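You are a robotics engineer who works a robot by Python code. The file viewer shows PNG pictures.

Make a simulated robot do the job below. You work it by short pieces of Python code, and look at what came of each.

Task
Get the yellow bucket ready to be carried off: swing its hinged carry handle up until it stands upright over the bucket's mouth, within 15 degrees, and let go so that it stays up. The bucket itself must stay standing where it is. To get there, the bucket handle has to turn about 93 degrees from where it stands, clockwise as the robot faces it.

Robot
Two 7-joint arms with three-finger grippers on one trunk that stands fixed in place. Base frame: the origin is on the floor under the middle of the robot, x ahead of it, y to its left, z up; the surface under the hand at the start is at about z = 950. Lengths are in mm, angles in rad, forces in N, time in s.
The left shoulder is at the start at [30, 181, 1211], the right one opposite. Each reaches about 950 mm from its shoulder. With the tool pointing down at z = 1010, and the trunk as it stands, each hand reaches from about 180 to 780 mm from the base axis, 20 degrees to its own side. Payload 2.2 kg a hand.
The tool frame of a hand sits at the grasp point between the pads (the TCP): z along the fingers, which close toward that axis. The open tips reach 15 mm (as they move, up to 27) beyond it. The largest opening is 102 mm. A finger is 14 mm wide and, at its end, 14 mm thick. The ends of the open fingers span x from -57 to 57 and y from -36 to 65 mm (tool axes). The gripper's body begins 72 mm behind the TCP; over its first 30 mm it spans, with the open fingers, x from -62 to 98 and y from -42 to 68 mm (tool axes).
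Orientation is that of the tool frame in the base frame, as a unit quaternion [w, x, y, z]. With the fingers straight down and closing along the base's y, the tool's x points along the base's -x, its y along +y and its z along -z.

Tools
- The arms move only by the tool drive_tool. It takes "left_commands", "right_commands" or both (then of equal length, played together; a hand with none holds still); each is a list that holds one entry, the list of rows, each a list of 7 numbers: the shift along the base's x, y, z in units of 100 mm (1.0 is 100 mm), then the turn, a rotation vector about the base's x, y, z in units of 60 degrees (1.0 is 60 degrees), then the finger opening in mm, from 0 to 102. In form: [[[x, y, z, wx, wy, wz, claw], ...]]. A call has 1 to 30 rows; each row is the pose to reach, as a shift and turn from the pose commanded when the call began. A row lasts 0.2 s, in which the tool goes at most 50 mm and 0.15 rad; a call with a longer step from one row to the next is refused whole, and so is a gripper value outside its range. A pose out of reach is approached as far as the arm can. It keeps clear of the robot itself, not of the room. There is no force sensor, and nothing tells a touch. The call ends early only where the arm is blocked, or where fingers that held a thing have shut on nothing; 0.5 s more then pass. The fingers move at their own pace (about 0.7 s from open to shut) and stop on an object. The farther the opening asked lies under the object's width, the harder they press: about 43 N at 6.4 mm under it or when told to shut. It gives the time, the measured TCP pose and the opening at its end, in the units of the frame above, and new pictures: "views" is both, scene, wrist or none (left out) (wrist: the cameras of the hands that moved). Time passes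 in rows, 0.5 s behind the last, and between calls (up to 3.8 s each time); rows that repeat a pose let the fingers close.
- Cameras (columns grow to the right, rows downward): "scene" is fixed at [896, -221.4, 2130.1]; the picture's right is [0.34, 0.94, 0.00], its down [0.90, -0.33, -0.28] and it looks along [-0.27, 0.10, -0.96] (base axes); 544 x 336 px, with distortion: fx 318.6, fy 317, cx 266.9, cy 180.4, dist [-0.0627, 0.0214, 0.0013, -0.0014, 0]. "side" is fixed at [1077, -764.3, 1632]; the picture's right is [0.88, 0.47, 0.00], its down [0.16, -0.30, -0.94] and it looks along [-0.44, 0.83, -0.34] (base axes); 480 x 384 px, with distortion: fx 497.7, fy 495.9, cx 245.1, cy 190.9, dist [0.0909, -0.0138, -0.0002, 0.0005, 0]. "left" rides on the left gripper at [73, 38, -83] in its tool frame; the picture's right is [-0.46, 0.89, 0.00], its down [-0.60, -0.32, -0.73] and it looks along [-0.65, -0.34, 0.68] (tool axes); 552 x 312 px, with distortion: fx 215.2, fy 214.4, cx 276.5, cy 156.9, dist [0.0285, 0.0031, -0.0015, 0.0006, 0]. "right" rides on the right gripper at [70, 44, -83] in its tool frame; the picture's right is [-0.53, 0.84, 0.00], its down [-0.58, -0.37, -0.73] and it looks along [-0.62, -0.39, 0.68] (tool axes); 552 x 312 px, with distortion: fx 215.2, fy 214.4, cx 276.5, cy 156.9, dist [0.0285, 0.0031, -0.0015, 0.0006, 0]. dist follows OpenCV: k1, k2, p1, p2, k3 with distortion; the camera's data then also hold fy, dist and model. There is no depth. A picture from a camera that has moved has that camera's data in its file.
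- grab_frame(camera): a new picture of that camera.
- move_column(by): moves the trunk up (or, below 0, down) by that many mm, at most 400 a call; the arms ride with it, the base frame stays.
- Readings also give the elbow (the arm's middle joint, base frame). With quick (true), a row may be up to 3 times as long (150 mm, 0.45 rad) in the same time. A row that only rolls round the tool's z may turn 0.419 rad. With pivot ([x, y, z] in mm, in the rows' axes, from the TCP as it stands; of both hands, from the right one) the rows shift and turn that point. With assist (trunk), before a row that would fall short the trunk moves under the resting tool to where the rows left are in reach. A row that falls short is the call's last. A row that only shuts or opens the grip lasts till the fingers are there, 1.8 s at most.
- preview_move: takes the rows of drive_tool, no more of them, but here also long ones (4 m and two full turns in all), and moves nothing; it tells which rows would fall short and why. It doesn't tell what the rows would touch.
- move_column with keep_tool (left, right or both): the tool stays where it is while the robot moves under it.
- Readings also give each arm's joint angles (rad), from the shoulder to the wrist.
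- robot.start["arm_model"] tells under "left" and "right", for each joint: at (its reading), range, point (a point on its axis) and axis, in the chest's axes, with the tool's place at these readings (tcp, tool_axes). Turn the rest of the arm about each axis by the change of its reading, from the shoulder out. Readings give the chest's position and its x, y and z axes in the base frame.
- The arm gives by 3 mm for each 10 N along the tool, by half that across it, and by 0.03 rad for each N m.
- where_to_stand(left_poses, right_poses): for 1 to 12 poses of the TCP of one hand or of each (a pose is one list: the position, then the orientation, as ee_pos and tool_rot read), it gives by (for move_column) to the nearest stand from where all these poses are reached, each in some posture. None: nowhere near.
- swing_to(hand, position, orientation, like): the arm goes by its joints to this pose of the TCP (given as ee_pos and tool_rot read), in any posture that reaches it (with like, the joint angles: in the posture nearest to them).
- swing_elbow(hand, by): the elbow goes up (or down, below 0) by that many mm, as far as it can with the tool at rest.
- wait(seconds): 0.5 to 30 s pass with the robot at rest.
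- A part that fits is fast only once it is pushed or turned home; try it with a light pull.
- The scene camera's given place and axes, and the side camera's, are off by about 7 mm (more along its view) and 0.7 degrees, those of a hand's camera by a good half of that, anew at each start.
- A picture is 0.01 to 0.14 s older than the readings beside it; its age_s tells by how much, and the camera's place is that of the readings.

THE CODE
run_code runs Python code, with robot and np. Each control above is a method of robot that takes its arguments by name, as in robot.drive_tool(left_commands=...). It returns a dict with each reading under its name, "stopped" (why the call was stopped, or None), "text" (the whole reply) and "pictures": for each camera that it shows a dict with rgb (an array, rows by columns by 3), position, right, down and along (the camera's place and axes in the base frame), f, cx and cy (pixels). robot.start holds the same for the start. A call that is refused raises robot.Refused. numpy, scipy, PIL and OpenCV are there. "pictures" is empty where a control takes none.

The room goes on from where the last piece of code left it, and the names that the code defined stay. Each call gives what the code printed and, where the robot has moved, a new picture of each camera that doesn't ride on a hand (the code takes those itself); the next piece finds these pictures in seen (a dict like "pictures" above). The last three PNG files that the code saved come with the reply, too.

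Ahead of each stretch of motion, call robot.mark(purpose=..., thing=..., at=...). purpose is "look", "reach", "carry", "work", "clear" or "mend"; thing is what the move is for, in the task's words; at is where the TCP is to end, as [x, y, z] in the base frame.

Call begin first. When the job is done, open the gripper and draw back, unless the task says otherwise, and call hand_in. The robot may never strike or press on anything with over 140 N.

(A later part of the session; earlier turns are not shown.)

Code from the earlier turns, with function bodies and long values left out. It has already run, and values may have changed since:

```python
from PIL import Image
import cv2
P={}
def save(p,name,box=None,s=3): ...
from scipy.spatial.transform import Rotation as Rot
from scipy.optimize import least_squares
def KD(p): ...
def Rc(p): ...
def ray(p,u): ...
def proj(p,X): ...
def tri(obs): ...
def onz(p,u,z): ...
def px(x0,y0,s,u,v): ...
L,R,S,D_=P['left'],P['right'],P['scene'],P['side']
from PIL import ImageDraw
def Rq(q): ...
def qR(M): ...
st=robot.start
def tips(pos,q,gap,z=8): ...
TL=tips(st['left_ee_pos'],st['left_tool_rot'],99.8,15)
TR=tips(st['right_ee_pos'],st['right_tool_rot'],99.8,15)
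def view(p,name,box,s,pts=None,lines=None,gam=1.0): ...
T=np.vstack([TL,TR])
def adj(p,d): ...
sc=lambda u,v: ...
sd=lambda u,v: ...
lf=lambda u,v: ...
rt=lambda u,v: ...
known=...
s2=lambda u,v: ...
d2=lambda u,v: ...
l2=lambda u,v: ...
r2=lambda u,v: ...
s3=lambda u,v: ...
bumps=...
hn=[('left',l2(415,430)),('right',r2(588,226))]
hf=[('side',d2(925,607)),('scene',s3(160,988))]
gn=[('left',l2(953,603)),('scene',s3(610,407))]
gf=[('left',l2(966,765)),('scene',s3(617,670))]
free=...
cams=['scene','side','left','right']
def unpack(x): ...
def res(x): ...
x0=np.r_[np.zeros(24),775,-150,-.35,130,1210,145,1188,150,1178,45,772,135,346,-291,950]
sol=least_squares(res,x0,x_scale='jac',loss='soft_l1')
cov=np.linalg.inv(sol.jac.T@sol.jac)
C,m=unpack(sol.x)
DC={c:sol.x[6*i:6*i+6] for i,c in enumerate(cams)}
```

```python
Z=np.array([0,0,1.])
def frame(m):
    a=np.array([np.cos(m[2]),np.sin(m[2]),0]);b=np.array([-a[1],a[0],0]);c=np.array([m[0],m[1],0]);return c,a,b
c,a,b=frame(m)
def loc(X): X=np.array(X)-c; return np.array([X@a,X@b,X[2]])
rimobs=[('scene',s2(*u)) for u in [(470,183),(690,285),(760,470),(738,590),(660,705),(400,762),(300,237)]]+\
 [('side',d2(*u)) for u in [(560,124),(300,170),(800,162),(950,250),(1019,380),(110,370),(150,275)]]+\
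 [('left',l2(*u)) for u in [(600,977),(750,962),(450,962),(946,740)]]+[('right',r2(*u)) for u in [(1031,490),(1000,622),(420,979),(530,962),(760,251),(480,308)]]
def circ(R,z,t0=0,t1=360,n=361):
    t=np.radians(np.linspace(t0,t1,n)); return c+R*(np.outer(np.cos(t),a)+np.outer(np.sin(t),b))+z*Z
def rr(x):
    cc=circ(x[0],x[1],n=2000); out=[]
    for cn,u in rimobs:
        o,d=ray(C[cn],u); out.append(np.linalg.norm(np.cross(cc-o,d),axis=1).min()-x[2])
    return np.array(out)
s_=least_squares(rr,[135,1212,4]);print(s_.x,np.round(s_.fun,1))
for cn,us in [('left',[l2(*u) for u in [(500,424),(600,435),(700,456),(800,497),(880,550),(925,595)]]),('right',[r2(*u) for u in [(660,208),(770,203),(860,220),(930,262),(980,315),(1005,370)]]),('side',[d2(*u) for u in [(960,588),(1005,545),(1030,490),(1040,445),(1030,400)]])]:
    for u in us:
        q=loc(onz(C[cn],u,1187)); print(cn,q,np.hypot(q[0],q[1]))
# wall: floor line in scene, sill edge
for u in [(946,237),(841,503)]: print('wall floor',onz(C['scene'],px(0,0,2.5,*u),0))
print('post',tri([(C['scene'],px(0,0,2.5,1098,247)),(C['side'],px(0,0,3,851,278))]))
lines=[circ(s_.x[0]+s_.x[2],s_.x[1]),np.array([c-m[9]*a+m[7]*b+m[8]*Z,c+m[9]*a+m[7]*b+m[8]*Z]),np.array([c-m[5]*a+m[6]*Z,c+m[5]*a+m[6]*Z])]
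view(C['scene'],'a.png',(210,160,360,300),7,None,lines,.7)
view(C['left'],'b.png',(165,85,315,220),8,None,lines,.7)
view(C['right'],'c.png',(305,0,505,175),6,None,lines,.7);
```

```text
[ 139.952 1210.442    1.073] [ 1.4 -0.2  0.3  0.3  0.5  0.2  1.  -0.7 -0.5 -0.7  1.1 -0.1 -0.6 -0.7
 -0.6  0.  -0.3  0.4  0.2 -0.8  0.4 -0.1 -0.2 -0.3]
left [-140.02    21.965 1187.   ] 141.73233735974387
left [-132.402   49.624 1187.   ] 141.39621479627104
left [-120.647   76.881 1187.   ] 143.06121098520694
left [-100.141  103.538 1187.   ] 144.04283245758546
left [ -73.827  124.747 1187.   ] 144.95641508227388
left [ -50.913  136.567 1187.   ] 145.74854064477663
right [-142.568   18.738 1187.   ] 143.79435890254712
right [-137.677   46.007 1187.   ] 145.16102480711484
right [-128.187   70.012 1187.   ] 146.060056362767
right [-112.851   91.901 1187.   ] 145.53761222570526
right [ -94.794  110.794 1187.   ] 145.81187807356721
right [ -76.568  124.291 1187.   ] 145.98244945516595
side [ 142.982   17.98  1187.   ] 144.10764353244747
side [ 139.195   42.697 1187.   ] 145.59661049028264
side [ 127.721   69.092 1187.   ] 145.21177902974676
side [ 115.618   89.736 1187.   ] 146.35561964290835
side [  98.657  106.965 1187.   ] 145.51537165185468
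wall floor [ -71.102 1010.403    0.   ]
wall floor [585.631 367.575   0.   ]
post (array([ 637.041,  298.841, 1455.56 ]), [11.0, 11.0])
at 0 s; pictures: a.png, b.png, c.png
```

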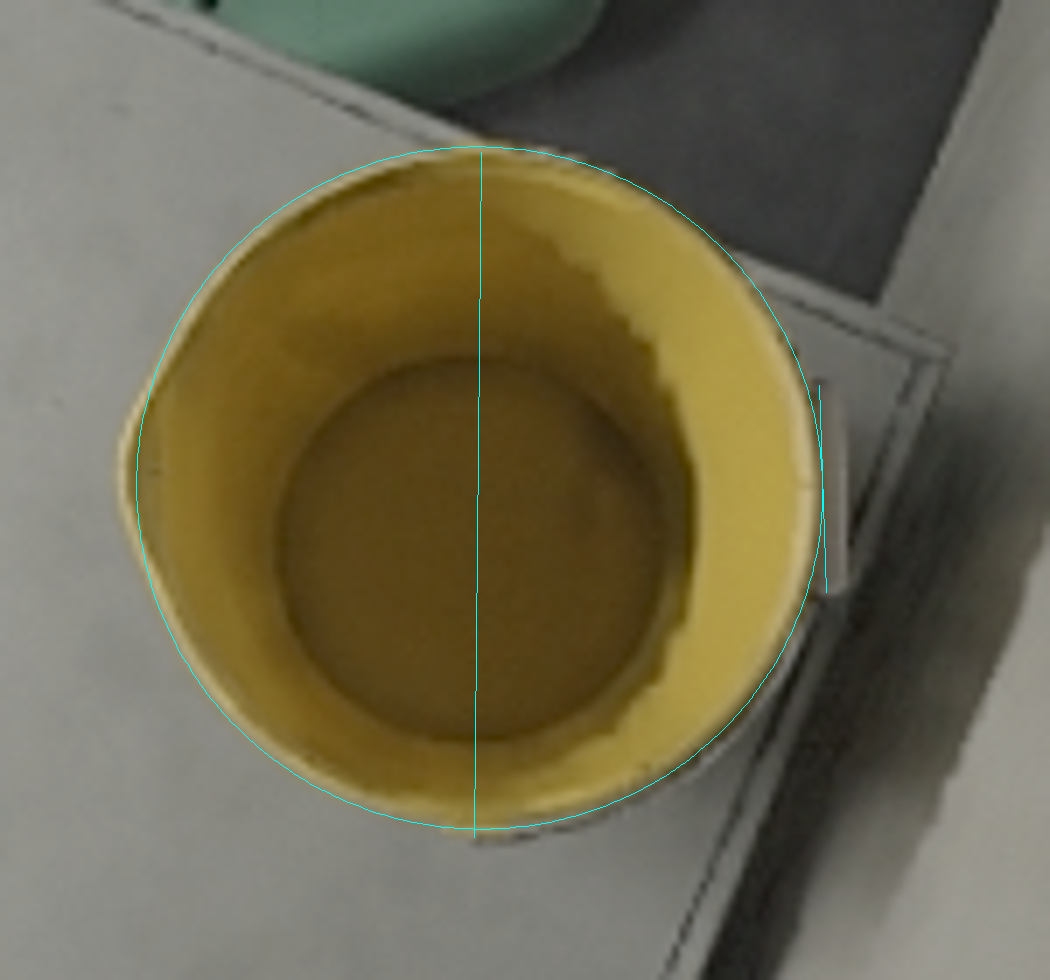

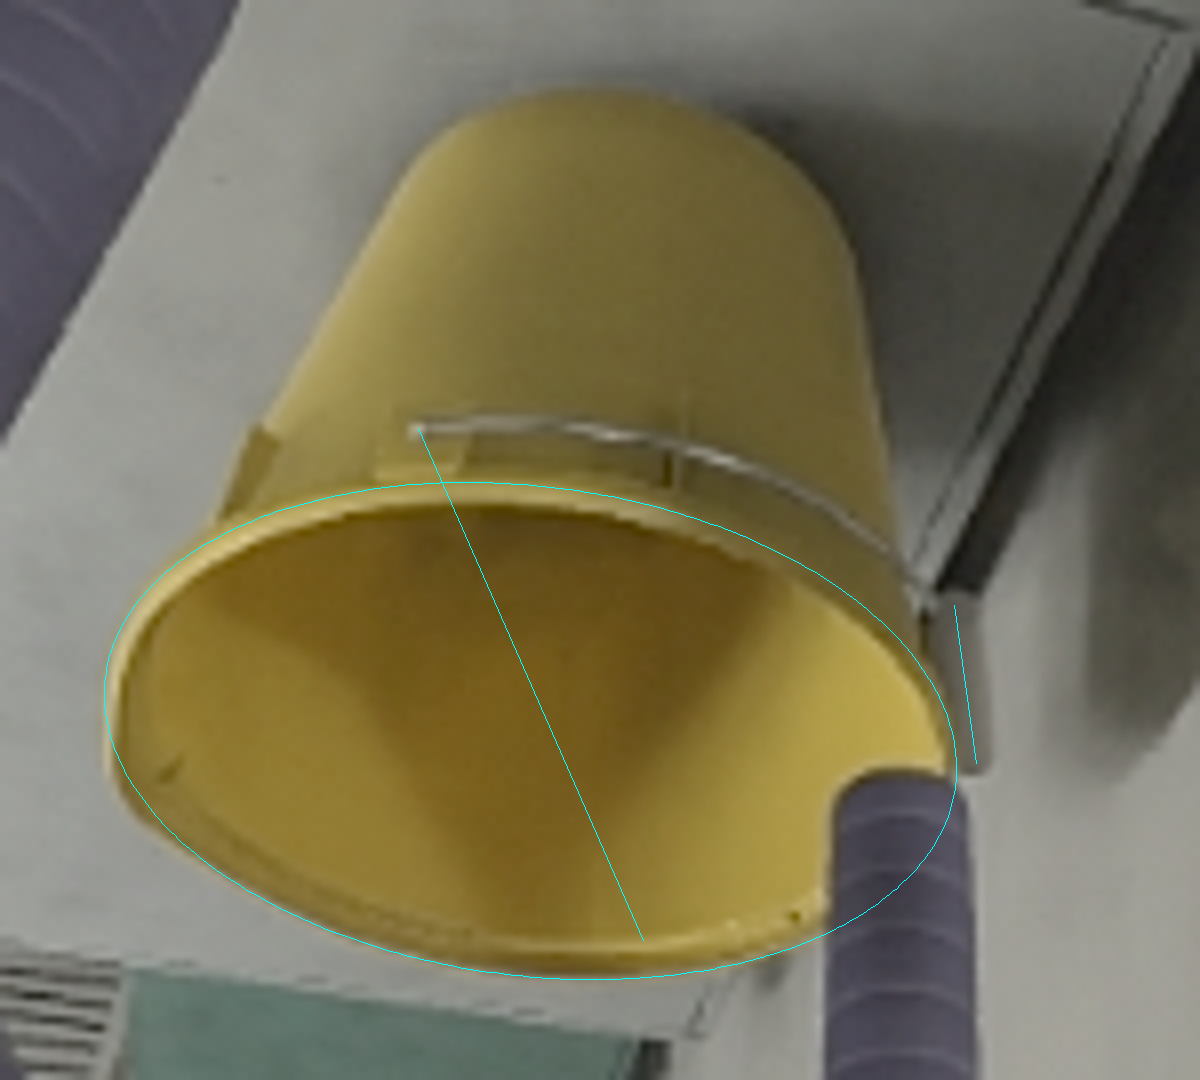

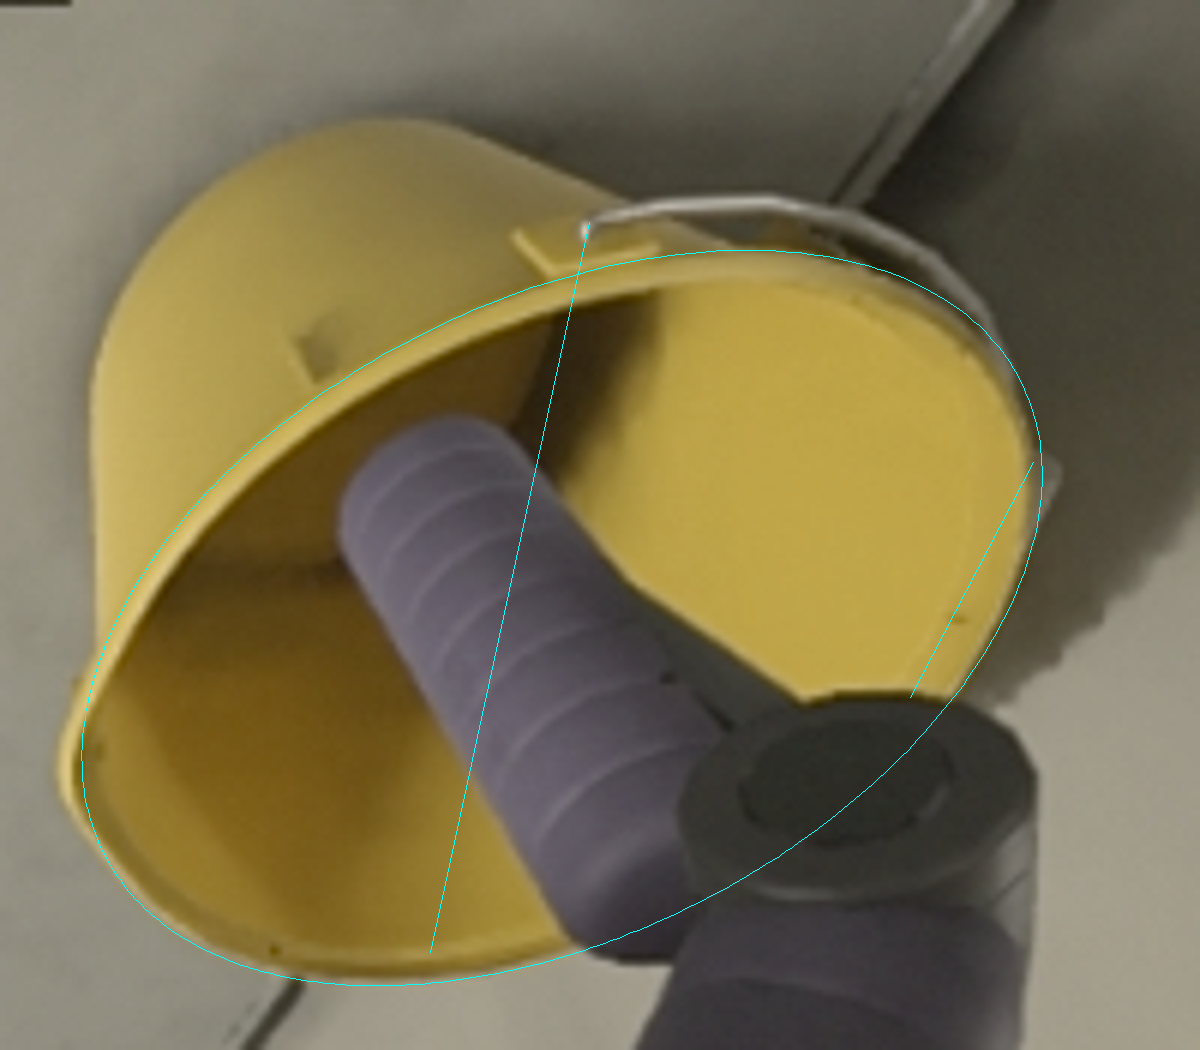

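```python
nW=np.array([1,1,0])/np.sqrt(2)
G=dict(c=c.copy(),a=a.copy(),b=b.copy(),zh=1191.5)
def pose(th,at=-32,bt=149,gap=45,back=0,psi=20,off=0,reach=27):
    t=np.radians(th);p=np.radians(psi)
    rad=np.cos(t)*G['b']+np.sin(t)*Z; tan=-np.sin(t)*G['b']+np.cos(t)*Z
    z=np.cos(p)*G['a']-np.sin(p)*rad; y=np.sin(p)*G['a']+np.cos(p)*rad; x=np.cross(y,z)
    tip=G['c']+G['zh']*Z+at*G['a']+bt*rad+off*tan
    return tip-(reach+back)*z+(gap/2+7)/2*y,np.array([x,y,z]).T
cmd=[np.array(st['left_ee_pos']),Rq(st['left_tool_rot'])]
def rows(path):
    return [[*map(float,(p-cmd[0])/100),*map(float,Rot.from_matrix(M@cmd[1].T).as_rotvec()/(np.pi/3)),float(g)] for p,M,g in path]
pre,Mpre=pose(-3,back=55)
print(pre,Mpre,pre@nW)
def ease(n,acc=.25):
    t=np.linspace(0,1,2001); v=np.minimum(1,np.minimum(t,1-t)/acc); s=np.cumsum(v); s=(s-s[0])/(s[-1]-s[0]); return np.interp(np.arange(1,n+1)/n,t,s)
rv=Rot.from_matrix(Mpre@cmd[1].T).as_rotvec()
ctrl=pre-90*Mpre[:,2]+20*Z-35*nW
path1=[((1-s)**2*cmd[0]+2*s*(1-s)*ctrl+s*s*pre,Rot.from_rotvec(rv*s).as_matrix()@cmd[1],100+(45-100)*min(1,s*1.3)) for s in ease(17)]
print(np.linalg.norm(np.diff([p for p,_,_ in path1],axis=0),axis=1).max(),np.linalg.norm(rv))
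body=np.array([[x,y,z] for x in(-62,98) for y in (-42,68) for z in (-72,-110)])
print([round(max(((p+body@M.T)@nW).max(),(p-228*M[:,2])@nW+48)) for p,M,g in path1])
print(robot.preview_move(left_commands=[rows(path1+[(*pose(t,gap=32),32) for t in np.linspace(-3,90,12)])])['text'])
```

```text
[ 745.36    58.989 1181.509] [[-0.019  0.657  0.754]
 [-0.049  0.753 -0.657]
 [-0.999 -0.049  0.018]] 568.7604388158728
43.74791270727693 1.694936587868429
[527, 531, 537, 546, 556, 565, 574, 583, 591, 599, 607, 614, 621, 627, 631, 634, 635]
left hand would fall short: row 29 (row 29: joint 7 at its end (1 is at the shoulder); short by 22.0 mm and 0.14 rad; another posture of the arm reaches the last pose; with assist the robot looks for a place from which the rows are in reach)
at 0 s; pictures: scene, side
```

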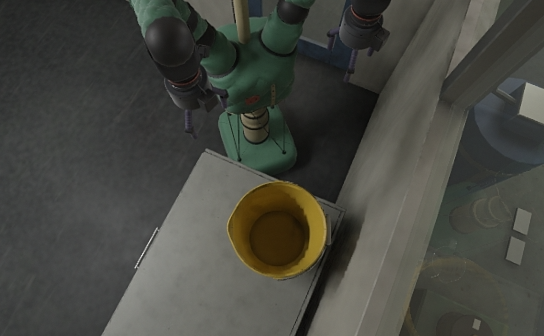

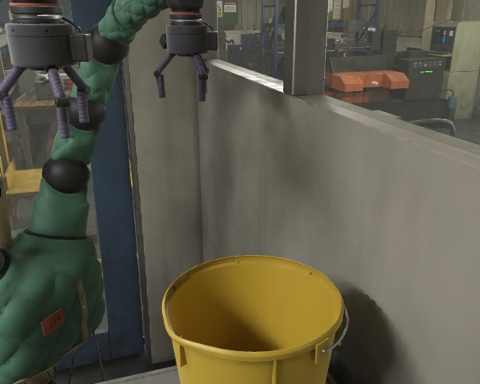

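```python
AM=st['arm_model']['left']; chp=np.array(st['chest position']); chA=np.array(st['chest axes']).T
def fk(q,allp=False):
    Rm=np.eye(3);t=np.zeros(3);pts=[]
    for i in range(7):
        p=np.array(AM['point'][i]);ax=np.array(AM['axis'][i]);ax/=np.linalg.norm(ax)
        pts.append(Rm@p+t)
        Ri=Rot.from_rotvec(ax*(q[i]-AM['at'][i])).as_matrix()
        t=t+Rm@(p-Ri@p);Rm=Rm@Ri
    X=chp+chA@(Rm@np.array(AM['tcp'])+t);M=chA@Rm@np.array(AM['tool_axes']).T
    return (X,M,[chp+chA@p for p in pts]) if allp else (X,M)
lo,hi=np.array(AM['range']).T
def ik(p,M,q0):
    f=lambda q:np.r_[(lambda X,N:np.r_[X-p,200*Rot.from_matrix(N@M.T).as_rotvec()])(*fk(q)),2*(q-q0)]
    return least_squares(f,np.clip(q0,lo+1e-4,hi-1e-4),bounds=(lo,hi)).x
q0=np.array(st['left_joint angles']);print(fk(q0)[0])
for roll in (0,-120,120):
    Rr=Rot.from_euler('z',roll,degrees=True).as_matrix()
    rv=Rot.from_matrix(Mpre@Rr@cmd[1].T).as_rotvec()
    pa=[((1-s)**2*cmd[0]+2*s*(1-s)*ctrl+s*s*pre,Rot.from_rotvec(rv*s).as_matrix()@cmd[1],45) for s in np.linspace(0,1,11)[1:]]
    for t in np.linspace(-3,97,11):
        p,M=pose(t,gap=32);pa.append((p,M@Rr,32))
    p,M=pose(93,gap=32,back=100);pa.append((p,M@Rr,32))
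    print('roll',roll,np.linalg.norm(rv),robot.preview_move(left_commands=[rows(pa)])['text'])
    q=q0
    for i,(p,M,g) in enumerate(pa):
        q=ik(p,M,q)
        if i%2: print(q,np.round([x@nW for x in fk(q,True)[2][3:]]))
```

```text
[ 473.052  136.517 1477.758]
roll 0 1.694936587868429 left hand would fall short: row 20, 21, 22 (row 20: joint 7 at its end (1 is at the shoulder); short by 15.0 mm and 0.087 rad; another posture of the arm reaches the last pose; with assist the robot looks for a place from which the rows are in reach)
[-0.342  0.19   0.109  1.396 -0.305  1.247  0.256] [292. 348. 444. 452.]
[-0.226  0.133  0.252  1.583 -0.215  0.64   0.048] [304. 365. 460. 473.]
[-0.105 -0.005  0.763  1.365  0.575  0.249 -0.885] [321. 387. 484. 497.]
[ 0.    -0.119  1.558  0.581  1.388  0.45  -1.795] [311. 390. 515. 526.]
[ 0.07   0.246  1.593  0.186  1.753  0.755 -2.232] [336. 419. 553. 558.]
[-0.026  0.386  1.396  0.165  1.636  0.622 -2.234] [343. 422. 552. 557.]
[-0.113  0.256  1.331  0.285  1.348  0.47  -2.248] [331. 405. 529. 536.]
[-0.238  0.195  1.164  0.506  0.995  0.287 -2.196] [316. 379. 482. 494.]
[-0.383  0.207  1.017  0.652 -0.034  0.166 -1.452] [294. 342. 416. 434.]
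[-0.532  0.218  1.275  0.258 -0.738  0.389 -1.046] [251. 287. 340. 365.]
[-0.639 -0.219  1.579  0.364 -0.9    0.504 -0.961] [221. 245. 276. 304.]
roll -120 2.0238209518146637 every row is in reach
[-0.235  0.31   0.063  1.247 -0.039  1.446  0.446] [318. 386. 508. 496.]
[-0.072  0.315  0.18   1.356  0.307  1.054  0.366] [347. 425. 558. 541.]
[0.037 0.358 0.323 1.387 0.824 0.795 0.084] [378. 457. 581. 565.]
[ 0.086  0.408  0.525  1.312  1.482  0.75  -0.318] [400. 474. 578. 570.]
[ 0.07   0.497  0.682  1.198  2.07   0.875 -0.595] [407. 472. 553. 558.]
[-0.026  0.575  0.598  1.082  2.023  0.703 -0.626] [397. 463. 552. 557.]
[-0.113  0.467  0.566  1.111  1.888  0.483 -0.758] [372. 436. 529. 537.]
[-0.237  0.407  0.525  1.134  1.74   0.243 -0.87 ] [343. 399. 482. 494.]
[-0.384  0.433  0.409  1.2    1.594 -0.007 -0.986] [314. 357. 416. 434.]
[-0.533  0.5    0.332  1.225  1.531 -0.259 -1.181] [283. 310. 340. 365.]
[-0.64   0.217  0.41   1.477  1.454 -0.391 -1.145] [257. 271. 276. 304.]
roll 120 2.8775439413355315 left hand would fall short: row 8, 9, 10, 11, 12, 13, 14 (row 8: joint 3, 5 at its end (1 is at the shoulder); short by 23.0 mm and 0.227 rad; another posture of the arm reaches the last pose; with assist the robot looks for a place from which the rows are in reach)
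[-0.479  0.217  0.127  1.426 -0.659  1.316  0.162] [279. 320. 383. 409.]
[-0.437  0.13   0.333  1.66  -1.193  0.787  0.245] [283. 317. 359. 403.]
[-0.29   0.031  0.736  1.583 -2.27   0.52   0.786] [301. 340. 382. 426.]
[-0.182 -0.215  1.658  0.682 -2.862  0.274  0.848] [278. 337. 422. 460.]
[ 0.07   0.263  1.658  0.061 -1.436 -0.749 -1.121] [329. 414. 553. 558.]
[-0.025  0.398  1.442  0.076 -1.551 -0.621 -1.132] [339. 419. 552. 557.]
[-0.113  0.26   1.381  0.2   -1.851 -0.478 -1.137] [327. 402. 529. 536.]
[-0.237  0.187  1.222  0.428 -2.22  -0.304 -1.072] [313. 377. 482. 494.]
[-0.383  0.445  0.382  1.222 -2.491  0.008 -1.09 ] [315. 358. 417. 435.]
[-0.532  0.668 -0.026  1.452 -1.751  0.262 -2.084] [287. 313. 340. 365.]
[-0.639  0.417  0.007  1.724 -1.794  0.398 -2.077] [261. 274. 277. 304.]
at 0 s; pictures: scene, side
```

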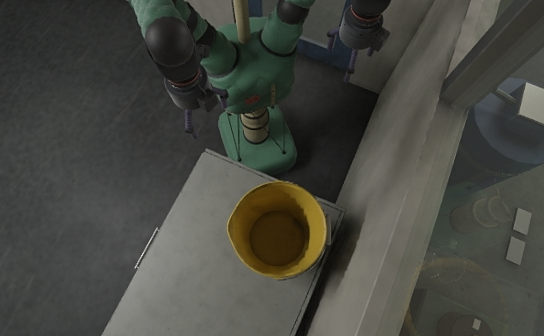

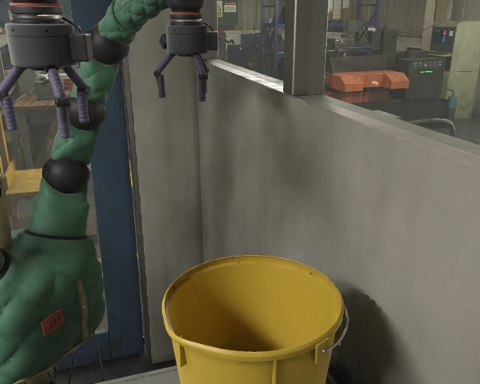

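```python
Rr=Rot.from_euler('z',-120,degrees=True).as_matrix()
def hp(*A,**K):
    p,M=pose(*A,**K); return p,M@Rr
pre,Mpre=hp(-3,back=50)
rv=Rot.from_matrix(Mpre@cmd[1].T).as_rotvec()
ctrl=pre-110*Mpre[:,2]+25*Z-45*nW
path1=[((1-s)**2*cmd[0]+2*s*(1-s)*ctrl+s*s*pre,Rot.from_rotvec(rv*s).as_matrix()@cmd[1],100+(45-100)*min(1,s*1.5)) for s in ease(19)]
print(np.linalg.norm(np.diff([p for p,_,_ in path1],axis=0),axis=1).max(),np.linalg.norm(rv)*np.diff(ease(19)).max())
def hull(g):
    pts=[]
    def pol(r,an,z,w=0): an=np.radians(an); return [r*np.cos(an)-w*np.sin(an),r*np.sin(an)+w*np.cos(an),z]
    for an in (90,-30,210):
        for w in(-8,8): pts+=[pol(g/2+14,an,27,w),pol(g/2+25,an,-25,w)]
    for w in(-22,22):
        for z in(-62,-115): pts+=[pol(108,27.5,z,w)]
        for z in(-75,-115): pts+=[pol(70,135,z,w)]
    for an in range(0,360,30):
        for z in (-72,-150,-228,-260): pts.append(pol(46,an,z))
    return np.array(pts)
def clear(p,M,g):
    X=p+hull(g)@M.T; r=np.hypot(*(X-G['c'])[:,:2].T)
    return round(665-(X@nW).max()),round(np.hypot(np.maximum(r-141,0),np.maximum(X[:,2]-1212,0)).min())
print([clear(*x) for x in path1])
psif=lambda t:np.interp(t,[12,90],[20,48])
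sw=[(*hp(t,gap=32,psi=psif(t)),32) for t in np.linspace(-3,95,10)]+[(*hp(92,gap=32,psi=48,back=110),70)]
print([clear(*x) for x in sw])
print(robot.preview_move(left_commands=[rows(path1+sw)])['text'])
q=q0
for i,(p,M,g) in enumerate(path1+sw):
    q=ik(p,M,q)
    if i>17: print(q,np.round([x@nW for x in fk(q,True)[2][3:]]))
```

```text
37.17074161682735 0.14202252293436257
[(159, 313), (152, 302), (141, 284), (127, 260), (111, 231), (94, 203), (76, 177), (62, 155), (50, 136), (41, 120), (36, 100), (36, 83), (38, 69), (42, 56), (49, 47), (55, 42), (52, 39), (50, 35), (50, 34)]
[(55, 1), (56, 4), (50, 4), (51, 30), (60, 54), (78, 74), (104, 92), (137, 108), (175, 118), (218, 119), (238, 195)]
every row is in reach
[ 0.064  0.515  0.666  1.194  2.074  0.87  -0.595] [408. 472. 553. 558.]
[ 0.002  0.645  0.604  1.07   2.093  0.805 -0.558] [406. 470. 554. 558.]
[-0.029  0.574  0.587  1.091  2.019  0.695 -0.636] [396. 462. 552. 557.]
[-0.062  0.543  0.521  1.108  1.841  0.596 -0.615] [388. 456. 552. 555.]
[-0.105  0.553  0.4    1.133  1.546  0.511 -0.475] [380. 448. 549. 550.]
[-0.167  0.589  0.257  1.156  1.153  0.45  -0.226] [369. 435. 536. 536.]
[-0.243  0.634  0.142  1.141  0.665  0.449  0.128] [354. 415. 513. 514.]
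[-0.331  0.68   0.081  1.07   0.211  0.533  0.451] [336. 391. 479. 483.]
[-0.427  0.75   0.038  0.965 -0.12   0.682  0.651] [315. 361. 437. 445.]
[-0.524  0.859 -0.011  0.827 -0.353  0.87   0.742] [289. 327. 387. 402.]
[-0.616  0.97  -0.044  0.709 -0.548  1.015  0.785] [259. 288. 330. 353.]
[-0.662  0.724 -0.042  0.9   -0.511  1.074  0.813] [254. 280. 314. 335.]
at 0 s; pictures: scene, side
```

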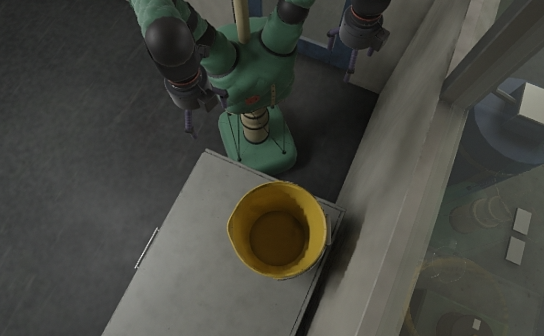

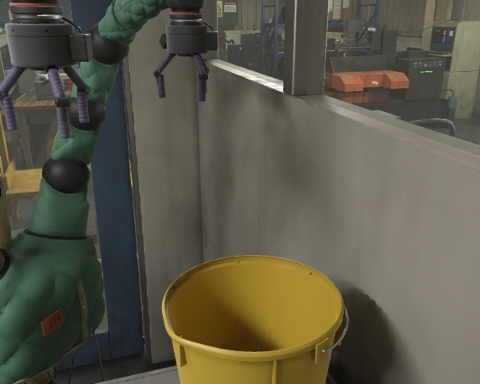

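```python
LOG=[]
def go(path,purpose,thing='bucket handle'):
    global cmd
    robot.mark(purpose=purpose,thing=thing,at=[float(v) for v in path[-1][0]])
    r=robot.drive_tool(left_commands=[rows(path)],views='both')
    print(r['text']); LOG.append(r)
    M=Rq(r['left_tool_rot'])
    print('err',np.array(r['left_ee_pos'])-path[-1][0],Rot.from_matrix(M@path[-1][1].T).as_rotvec(),r['stopped'])
    cmd=[path[-1][0].copy(),path[-1][1].copy()] if r['stopped'] is None else [np.array(r['left_ee_pos']),M]
    return r
r1=go(path1,'reach')
def cur(r): return {k:adj(v,DC[k]) for k,v in r['pictures'].items()}
C1=cur(r1); T1=tips(r1['left_ee_pos'],r1['left_tool_rot'],r1['left_finger_gap'],27)
view(C1['left'],'a.png',None,2.7,T1,lines[1:2]+[circ(140,1210.5,60,200),circ(145,1187,108,180)],.7)
view(C1['scene'],'b.png',(260,130,400,290),7,T1,lines[1:2],.7)
view(C1['side'],'c.png',(200,180,400,384),5,T1,None,.7);
```

```text
time_s: 5.1
left_ee_pos: [747.8, 54.9, 1183.5]
left_tool_rot: [-0.102, 0.458, -0.529, 0.707]
left_finger_gap: 42.5
left_joint angles: [0.059, 0.496, 0.661, 1.223, 2.087, 0.874, -0.611]
left_elbow: [304.9, 266.6, 1397.2]
right_ee_pos: [498.3, -250.5, 1483.7]
right_tool_rot: [-0.001, 0.0, 1.0, 0.0]
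right_finger_gap: 99.8
right_joint angles: [-0.23, 0.428, -0.152, 0.941, -0.374, 1.983, 0.087]
right_elbow: [189.8, -264.1, 1548.3]
left joints allow a turn about the tool's z of: [2.967, -3.665]
trunk travel left (down, up): [-296.0, 244.0]
chest position: [5.1, -0.4, 1210.3]
chest axes: [[1.0, 0.0, -0.0033], [0.0, 1.0, 0.0001], [0.0033, -0.0001, 1.0]]
err [-1.33  -0.806  1.902] [ 0.    -0.004  0.003] None
Traceback (most recent call last):
  File "code10", line 16, in <module>
    view(C1['side'],'c.png',(200,180,400,384),5,T1,None,.7);
         ~~^^^^^^^^
KeyError: 'side'
at 5 s; pictures: scene, side, a.png, b.png
```

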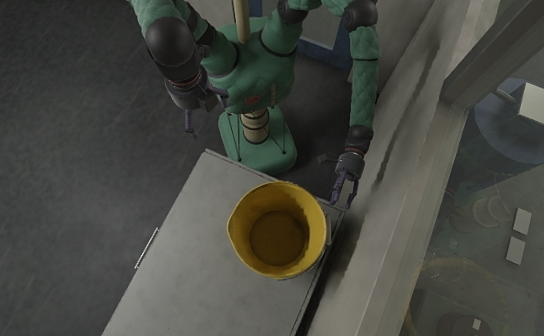

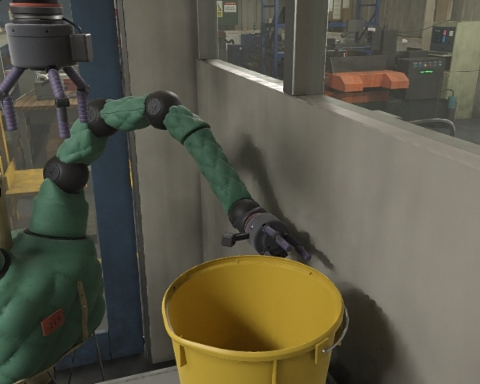

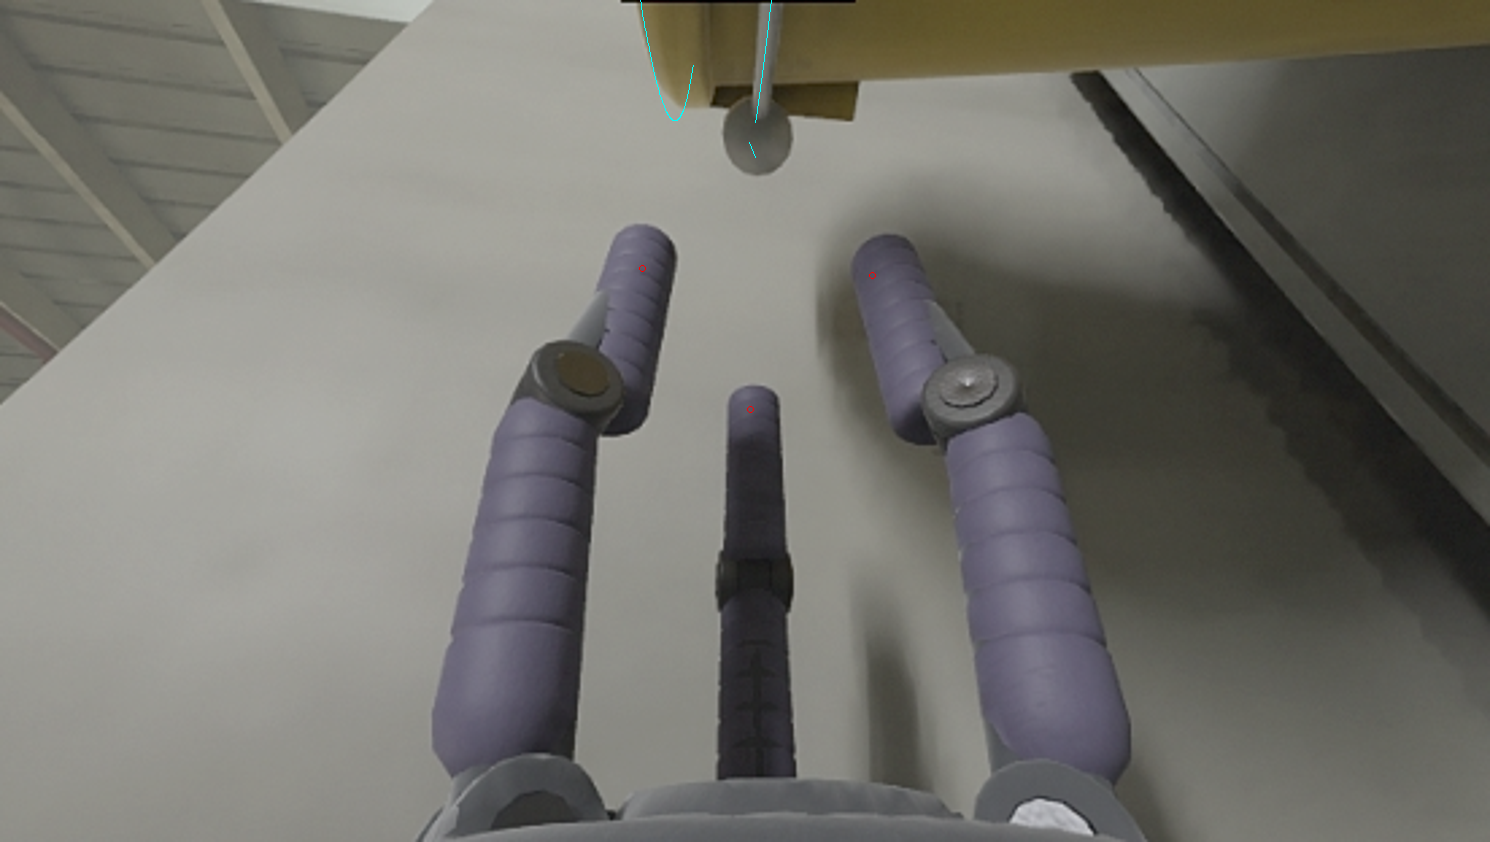

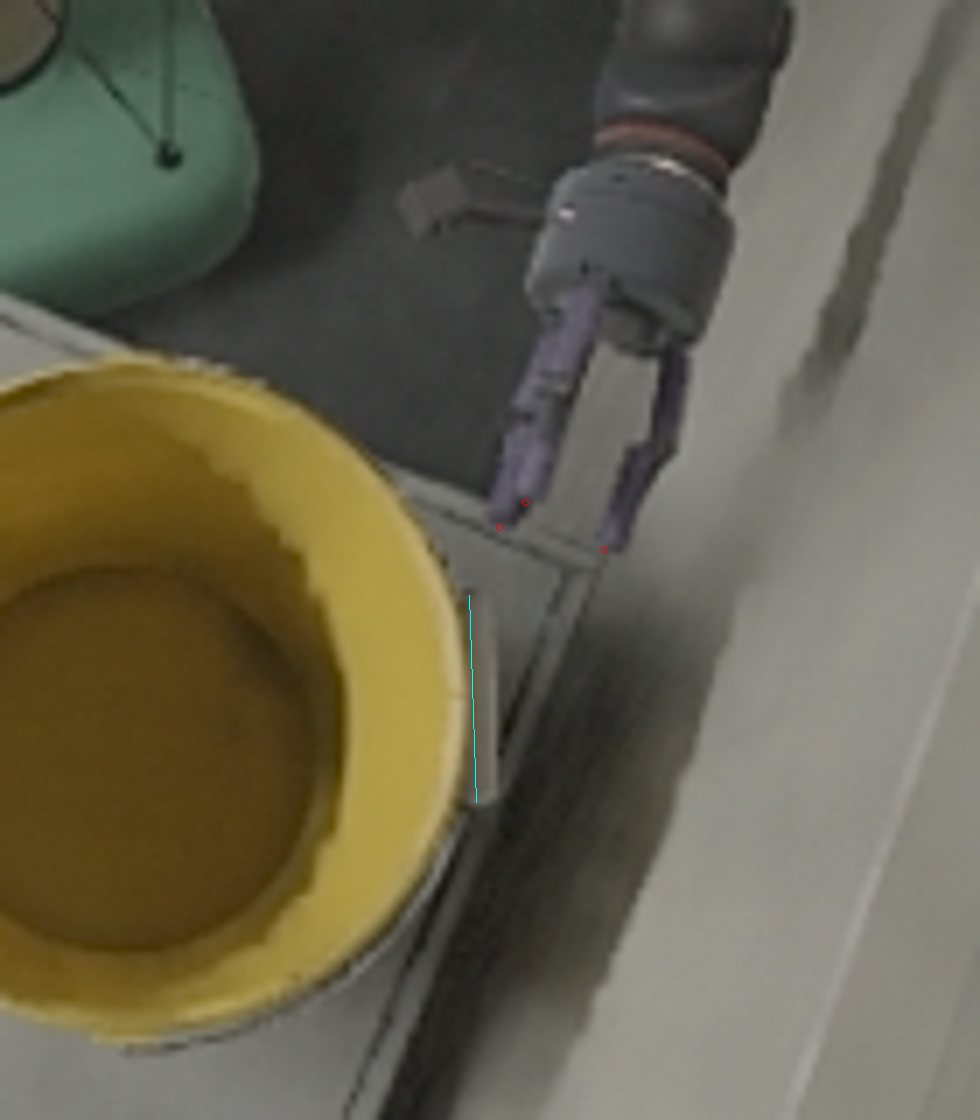

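```python
def grab(cs=('left','scene','side','right')):
    out={}
    for cn in cs:
        r=robot.grab_frame(camera=cn); out[cn]=r['pictures'][cn]
    return out,r
P1,g1=grab(); print(g1['text'][:300])
ee=g1.get('left_ee_pos',r1['left_ee_pos']); eq=g1.get('left_tool_rot',r1['left_tool_rot'])
for nm,cam in (('nominal',P1['left']),('adj',adj(P1['left'],DC['left']))):
    print(nm,'cam',loc(cam['position']))
    for k,u in dict(centre=(757,136),top=(723,136),bot=(792,138),outer=(757,175)).items():
        o,d=ray(cam,lf(*u)); t=(-44-(o-c)@a)/(d@a); print(k,loc(o+t*d))
    o,d=ray(cam,lf(685,108)); t=-((o-c)[:2]@d[:2])/(d[:2]@d[:2]); q=loc(o+t*d); print('rim tangent',q,np.hypot(*q[:2]))
    o,d=ray(cam,lf(853,121)); t=(0-(o-c)@a)/(d@a); print('rib',loc(o+t*d))
    zt=Rq(eq)[:,2]
    for u in [(885,265),(645,255),(753,405)]:
        o,d=ray(cam,lf(*u)); t=(27-(o-ee)@zt)/(d@zt); print('tip',loc(o+t*d))
print([loc(t) for t in tips(ee,eq,42.5,27)])
view(P1['left'],'a.png',(200,0,360,170),7,gam=.7)
view(P1['right'],'b.png',(305,0,552,175),6,gam=.7);
```

```text
taken
nominal cam [-207.874  138.522 1190.2  ]
centre [ -44.     140.224 1185.935]
top [ -44.     140.971 1194.425]
bot [ -44.     139.909 1177.132]
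outer [ -44.     149.096 1185.078]
rim tangent [   2.283  134.966 1208.048] 134.985788444354
rib [   0.     133.97  1155.079]
tip [ -80.193  162.137 1156.965]
tip [ -80.523  164.357 1208.484]
tip [ -65.399  204.646 1181.362]
adj cam [-204.352  136.327 1191.242]
centre [ -44.     140.709 1186.372]
top [ -44.     141.415 1194.684]
bot [ -44.     140.427 1177.75 ]
outer [ -44.     149.408 1185.553]
rim tangent [   0.043  136.262 1207.688] 136.262274681926
rib [   0.     135.399 1155.792]
tip [ -80.44   161.537 1158.372]
tip [ -80.838  163.489 1208.563]
tip [ -65.821  203.525 1182.165]
[array([ -79.581,  164.035, 1160.284]), array([ -79.756,  166.526, 1209.15 ]), array([ -65.27 ,  205.086, 1182.739])]
at 5 s; pictures: a.png, b.png
```

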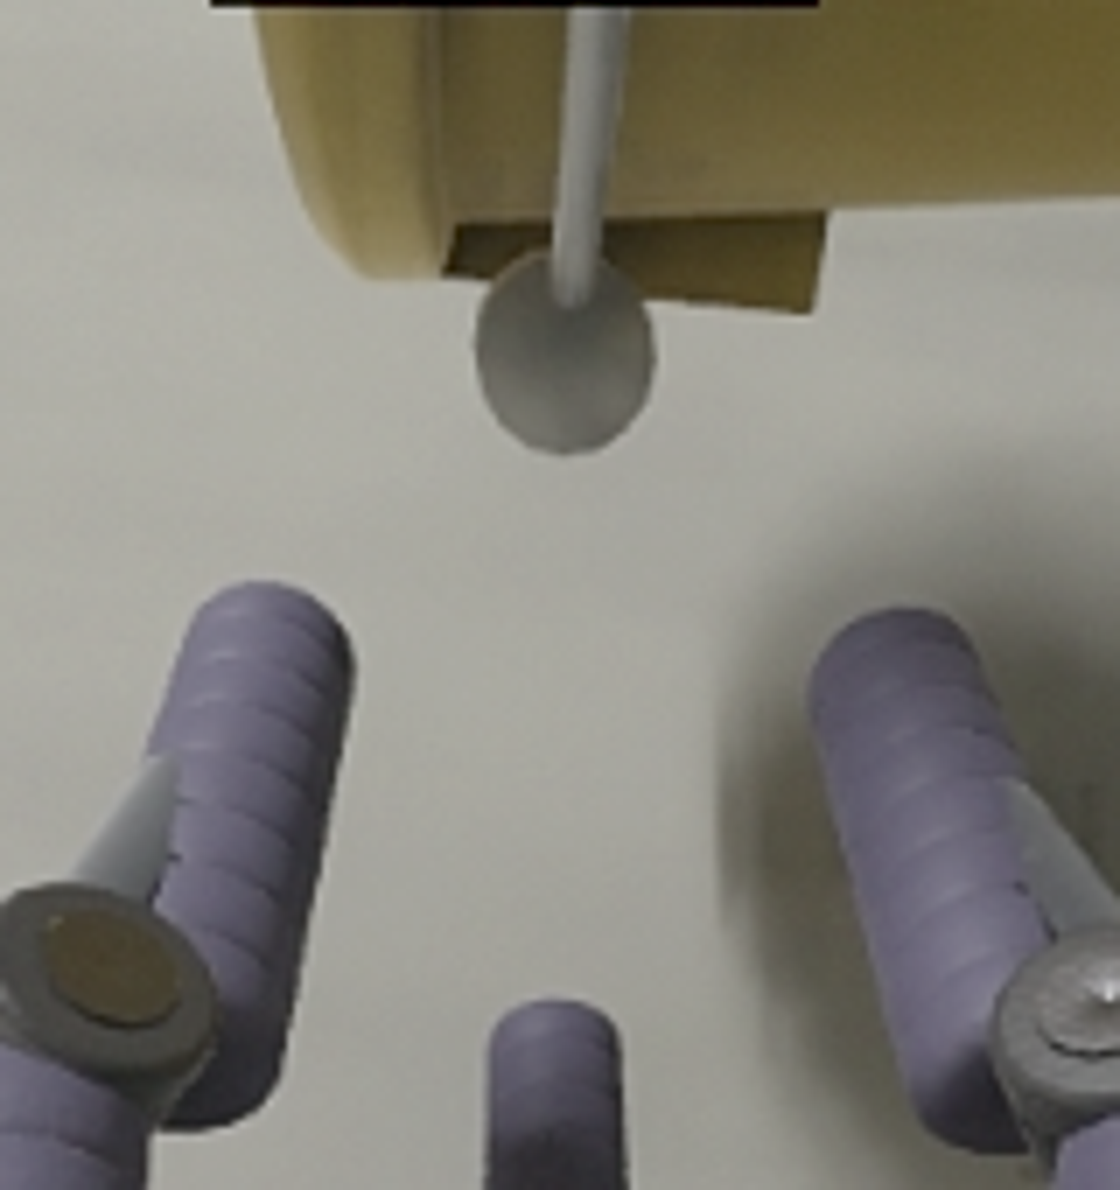

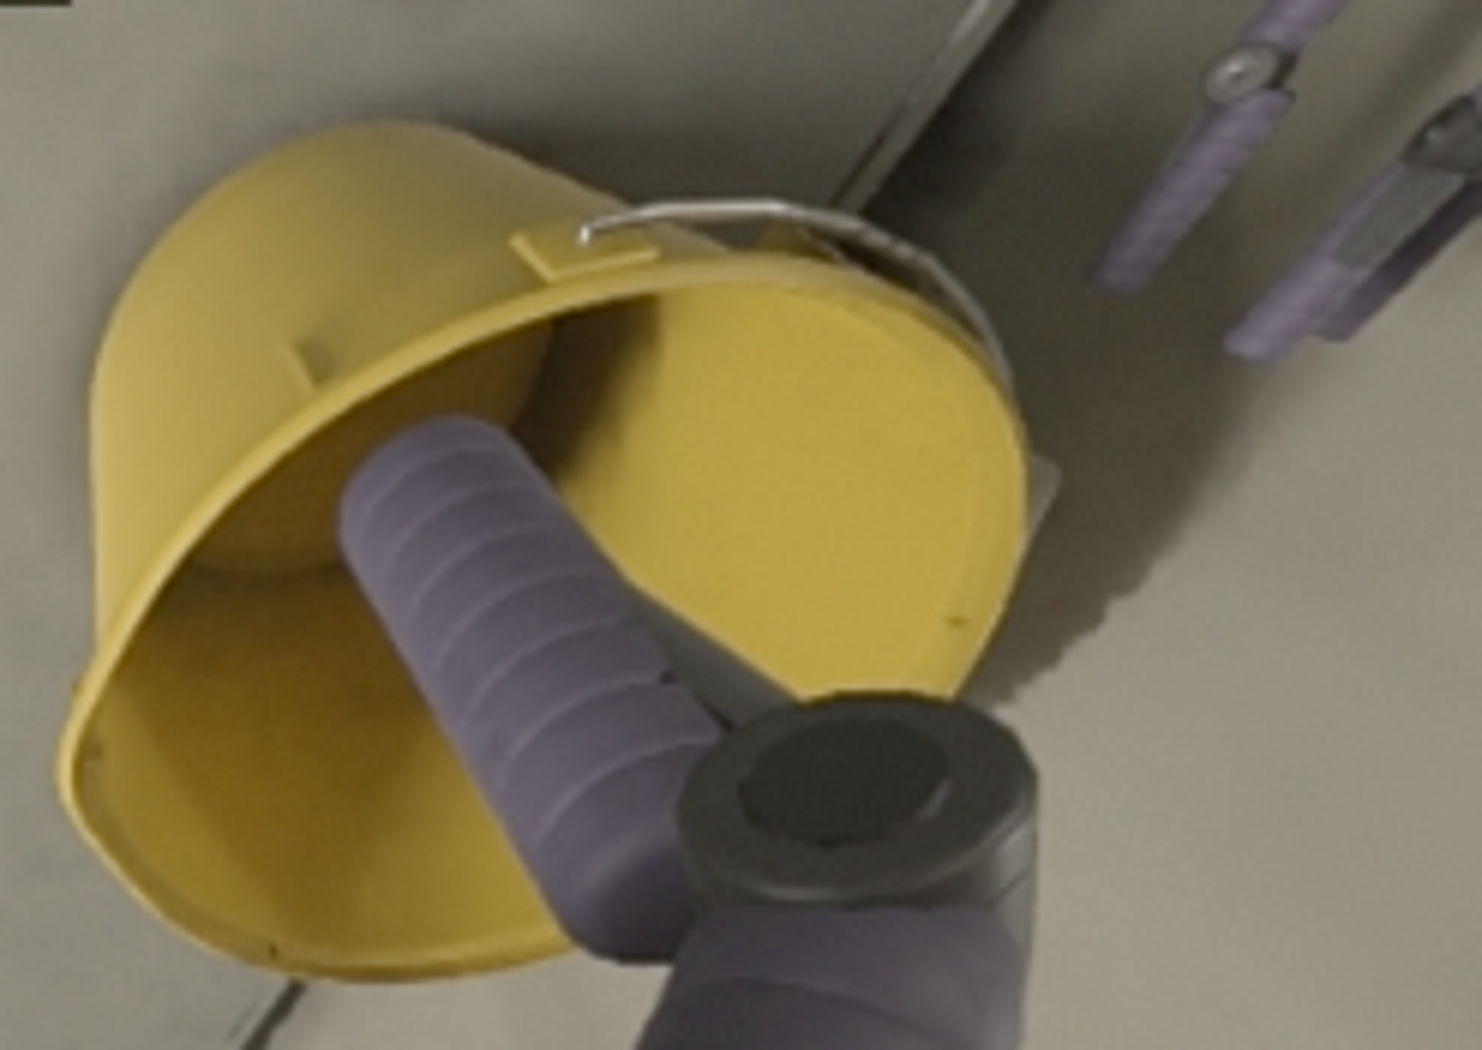

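```python
G['zh']=1192.5
g_,Mg=hp(-2.6,at=-31,bt=147,gap=28)
rv=Rot.from_matrix(Mg@cmd[1].T).as_rotvec()
ss=ease(5,.35)
path2=[(cmd[0]+(g_-cmd[0])*s,Rot.from_rotvec(rv*s).as_matrix()@cmd[1],gp) for s,gp in zip(ss,[45,41,37,33,28])]
r2_=go(path2,'reach')
def show(r,extra=None):
    Pn,_=grab(); Cn={k:adj(v,DC[k]) for k,v in Pn.items()}
    Tn=tips(r['left_ee_pos'],r['left_tool_rot'],r['left_finger_gap'],27); print([loc(t) for t in Tn])
    view(Cn['left'],'a.png',(150,0,410,200),5,Tn,None,.7)
    view(Cn['scene'],'b.png',(210,140,390,300),6,Tn,[circ(140.5,1210.4)],.7)
    view(Cn['side'],'c.png',(140,140,400,384),4,Tn,[circ(140.5,1210.4)]+(extra or []),.7)
    return Cn
C2=show(r2_)
```

```text
time_s: 6.5
left_ee_pos: [781.9, 16.3, 1186.6]
left_tool_rot: [-0.102, 0.458, -0.533, 0.705]
left_finger_gap: 25.5
left_joint angles: [-0.007, 0.616, 0.607, 1.1, 2.105, 0.803, -0.578]
left_elbow: [326.2, 241.2, 1380.7]
right_ee_pos: [498.2, -251.4, 1484.2]
right_tool_rot: [-0.001, 0.0, 1.0, 0.0]
right_finger_gap: 99.8
right_joint angles: [-0.23, 0.426, -0.154, 0.939, -0.374, 1.984, 0.087]
right_elbow: [189.8, -264.1, 1548.3]
left joints allow a turn about the tool's z of: [2.967, -3.665]
trunk travel left (down, up): [-296.0, 244.0]
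chest position: [3.3, -0.1, 1209.8]
chest axes: [[1.0, 0.0001, -0.0036], [-0.0001, 1.0, 0.0004], [0.0036, -0.0004, 1.0]]
err [-2.376 -1.207  1.635] [ 0.001  0.001 -0.001] None
[array([ -32.612,  144.676, 1170.299]), array([ -32.549,  146.202, 1204.473]), array([ -22.431,  173.243, 1186.125])]
at 7 s; pictures: scene, side, a.png, b.png, c.png
```

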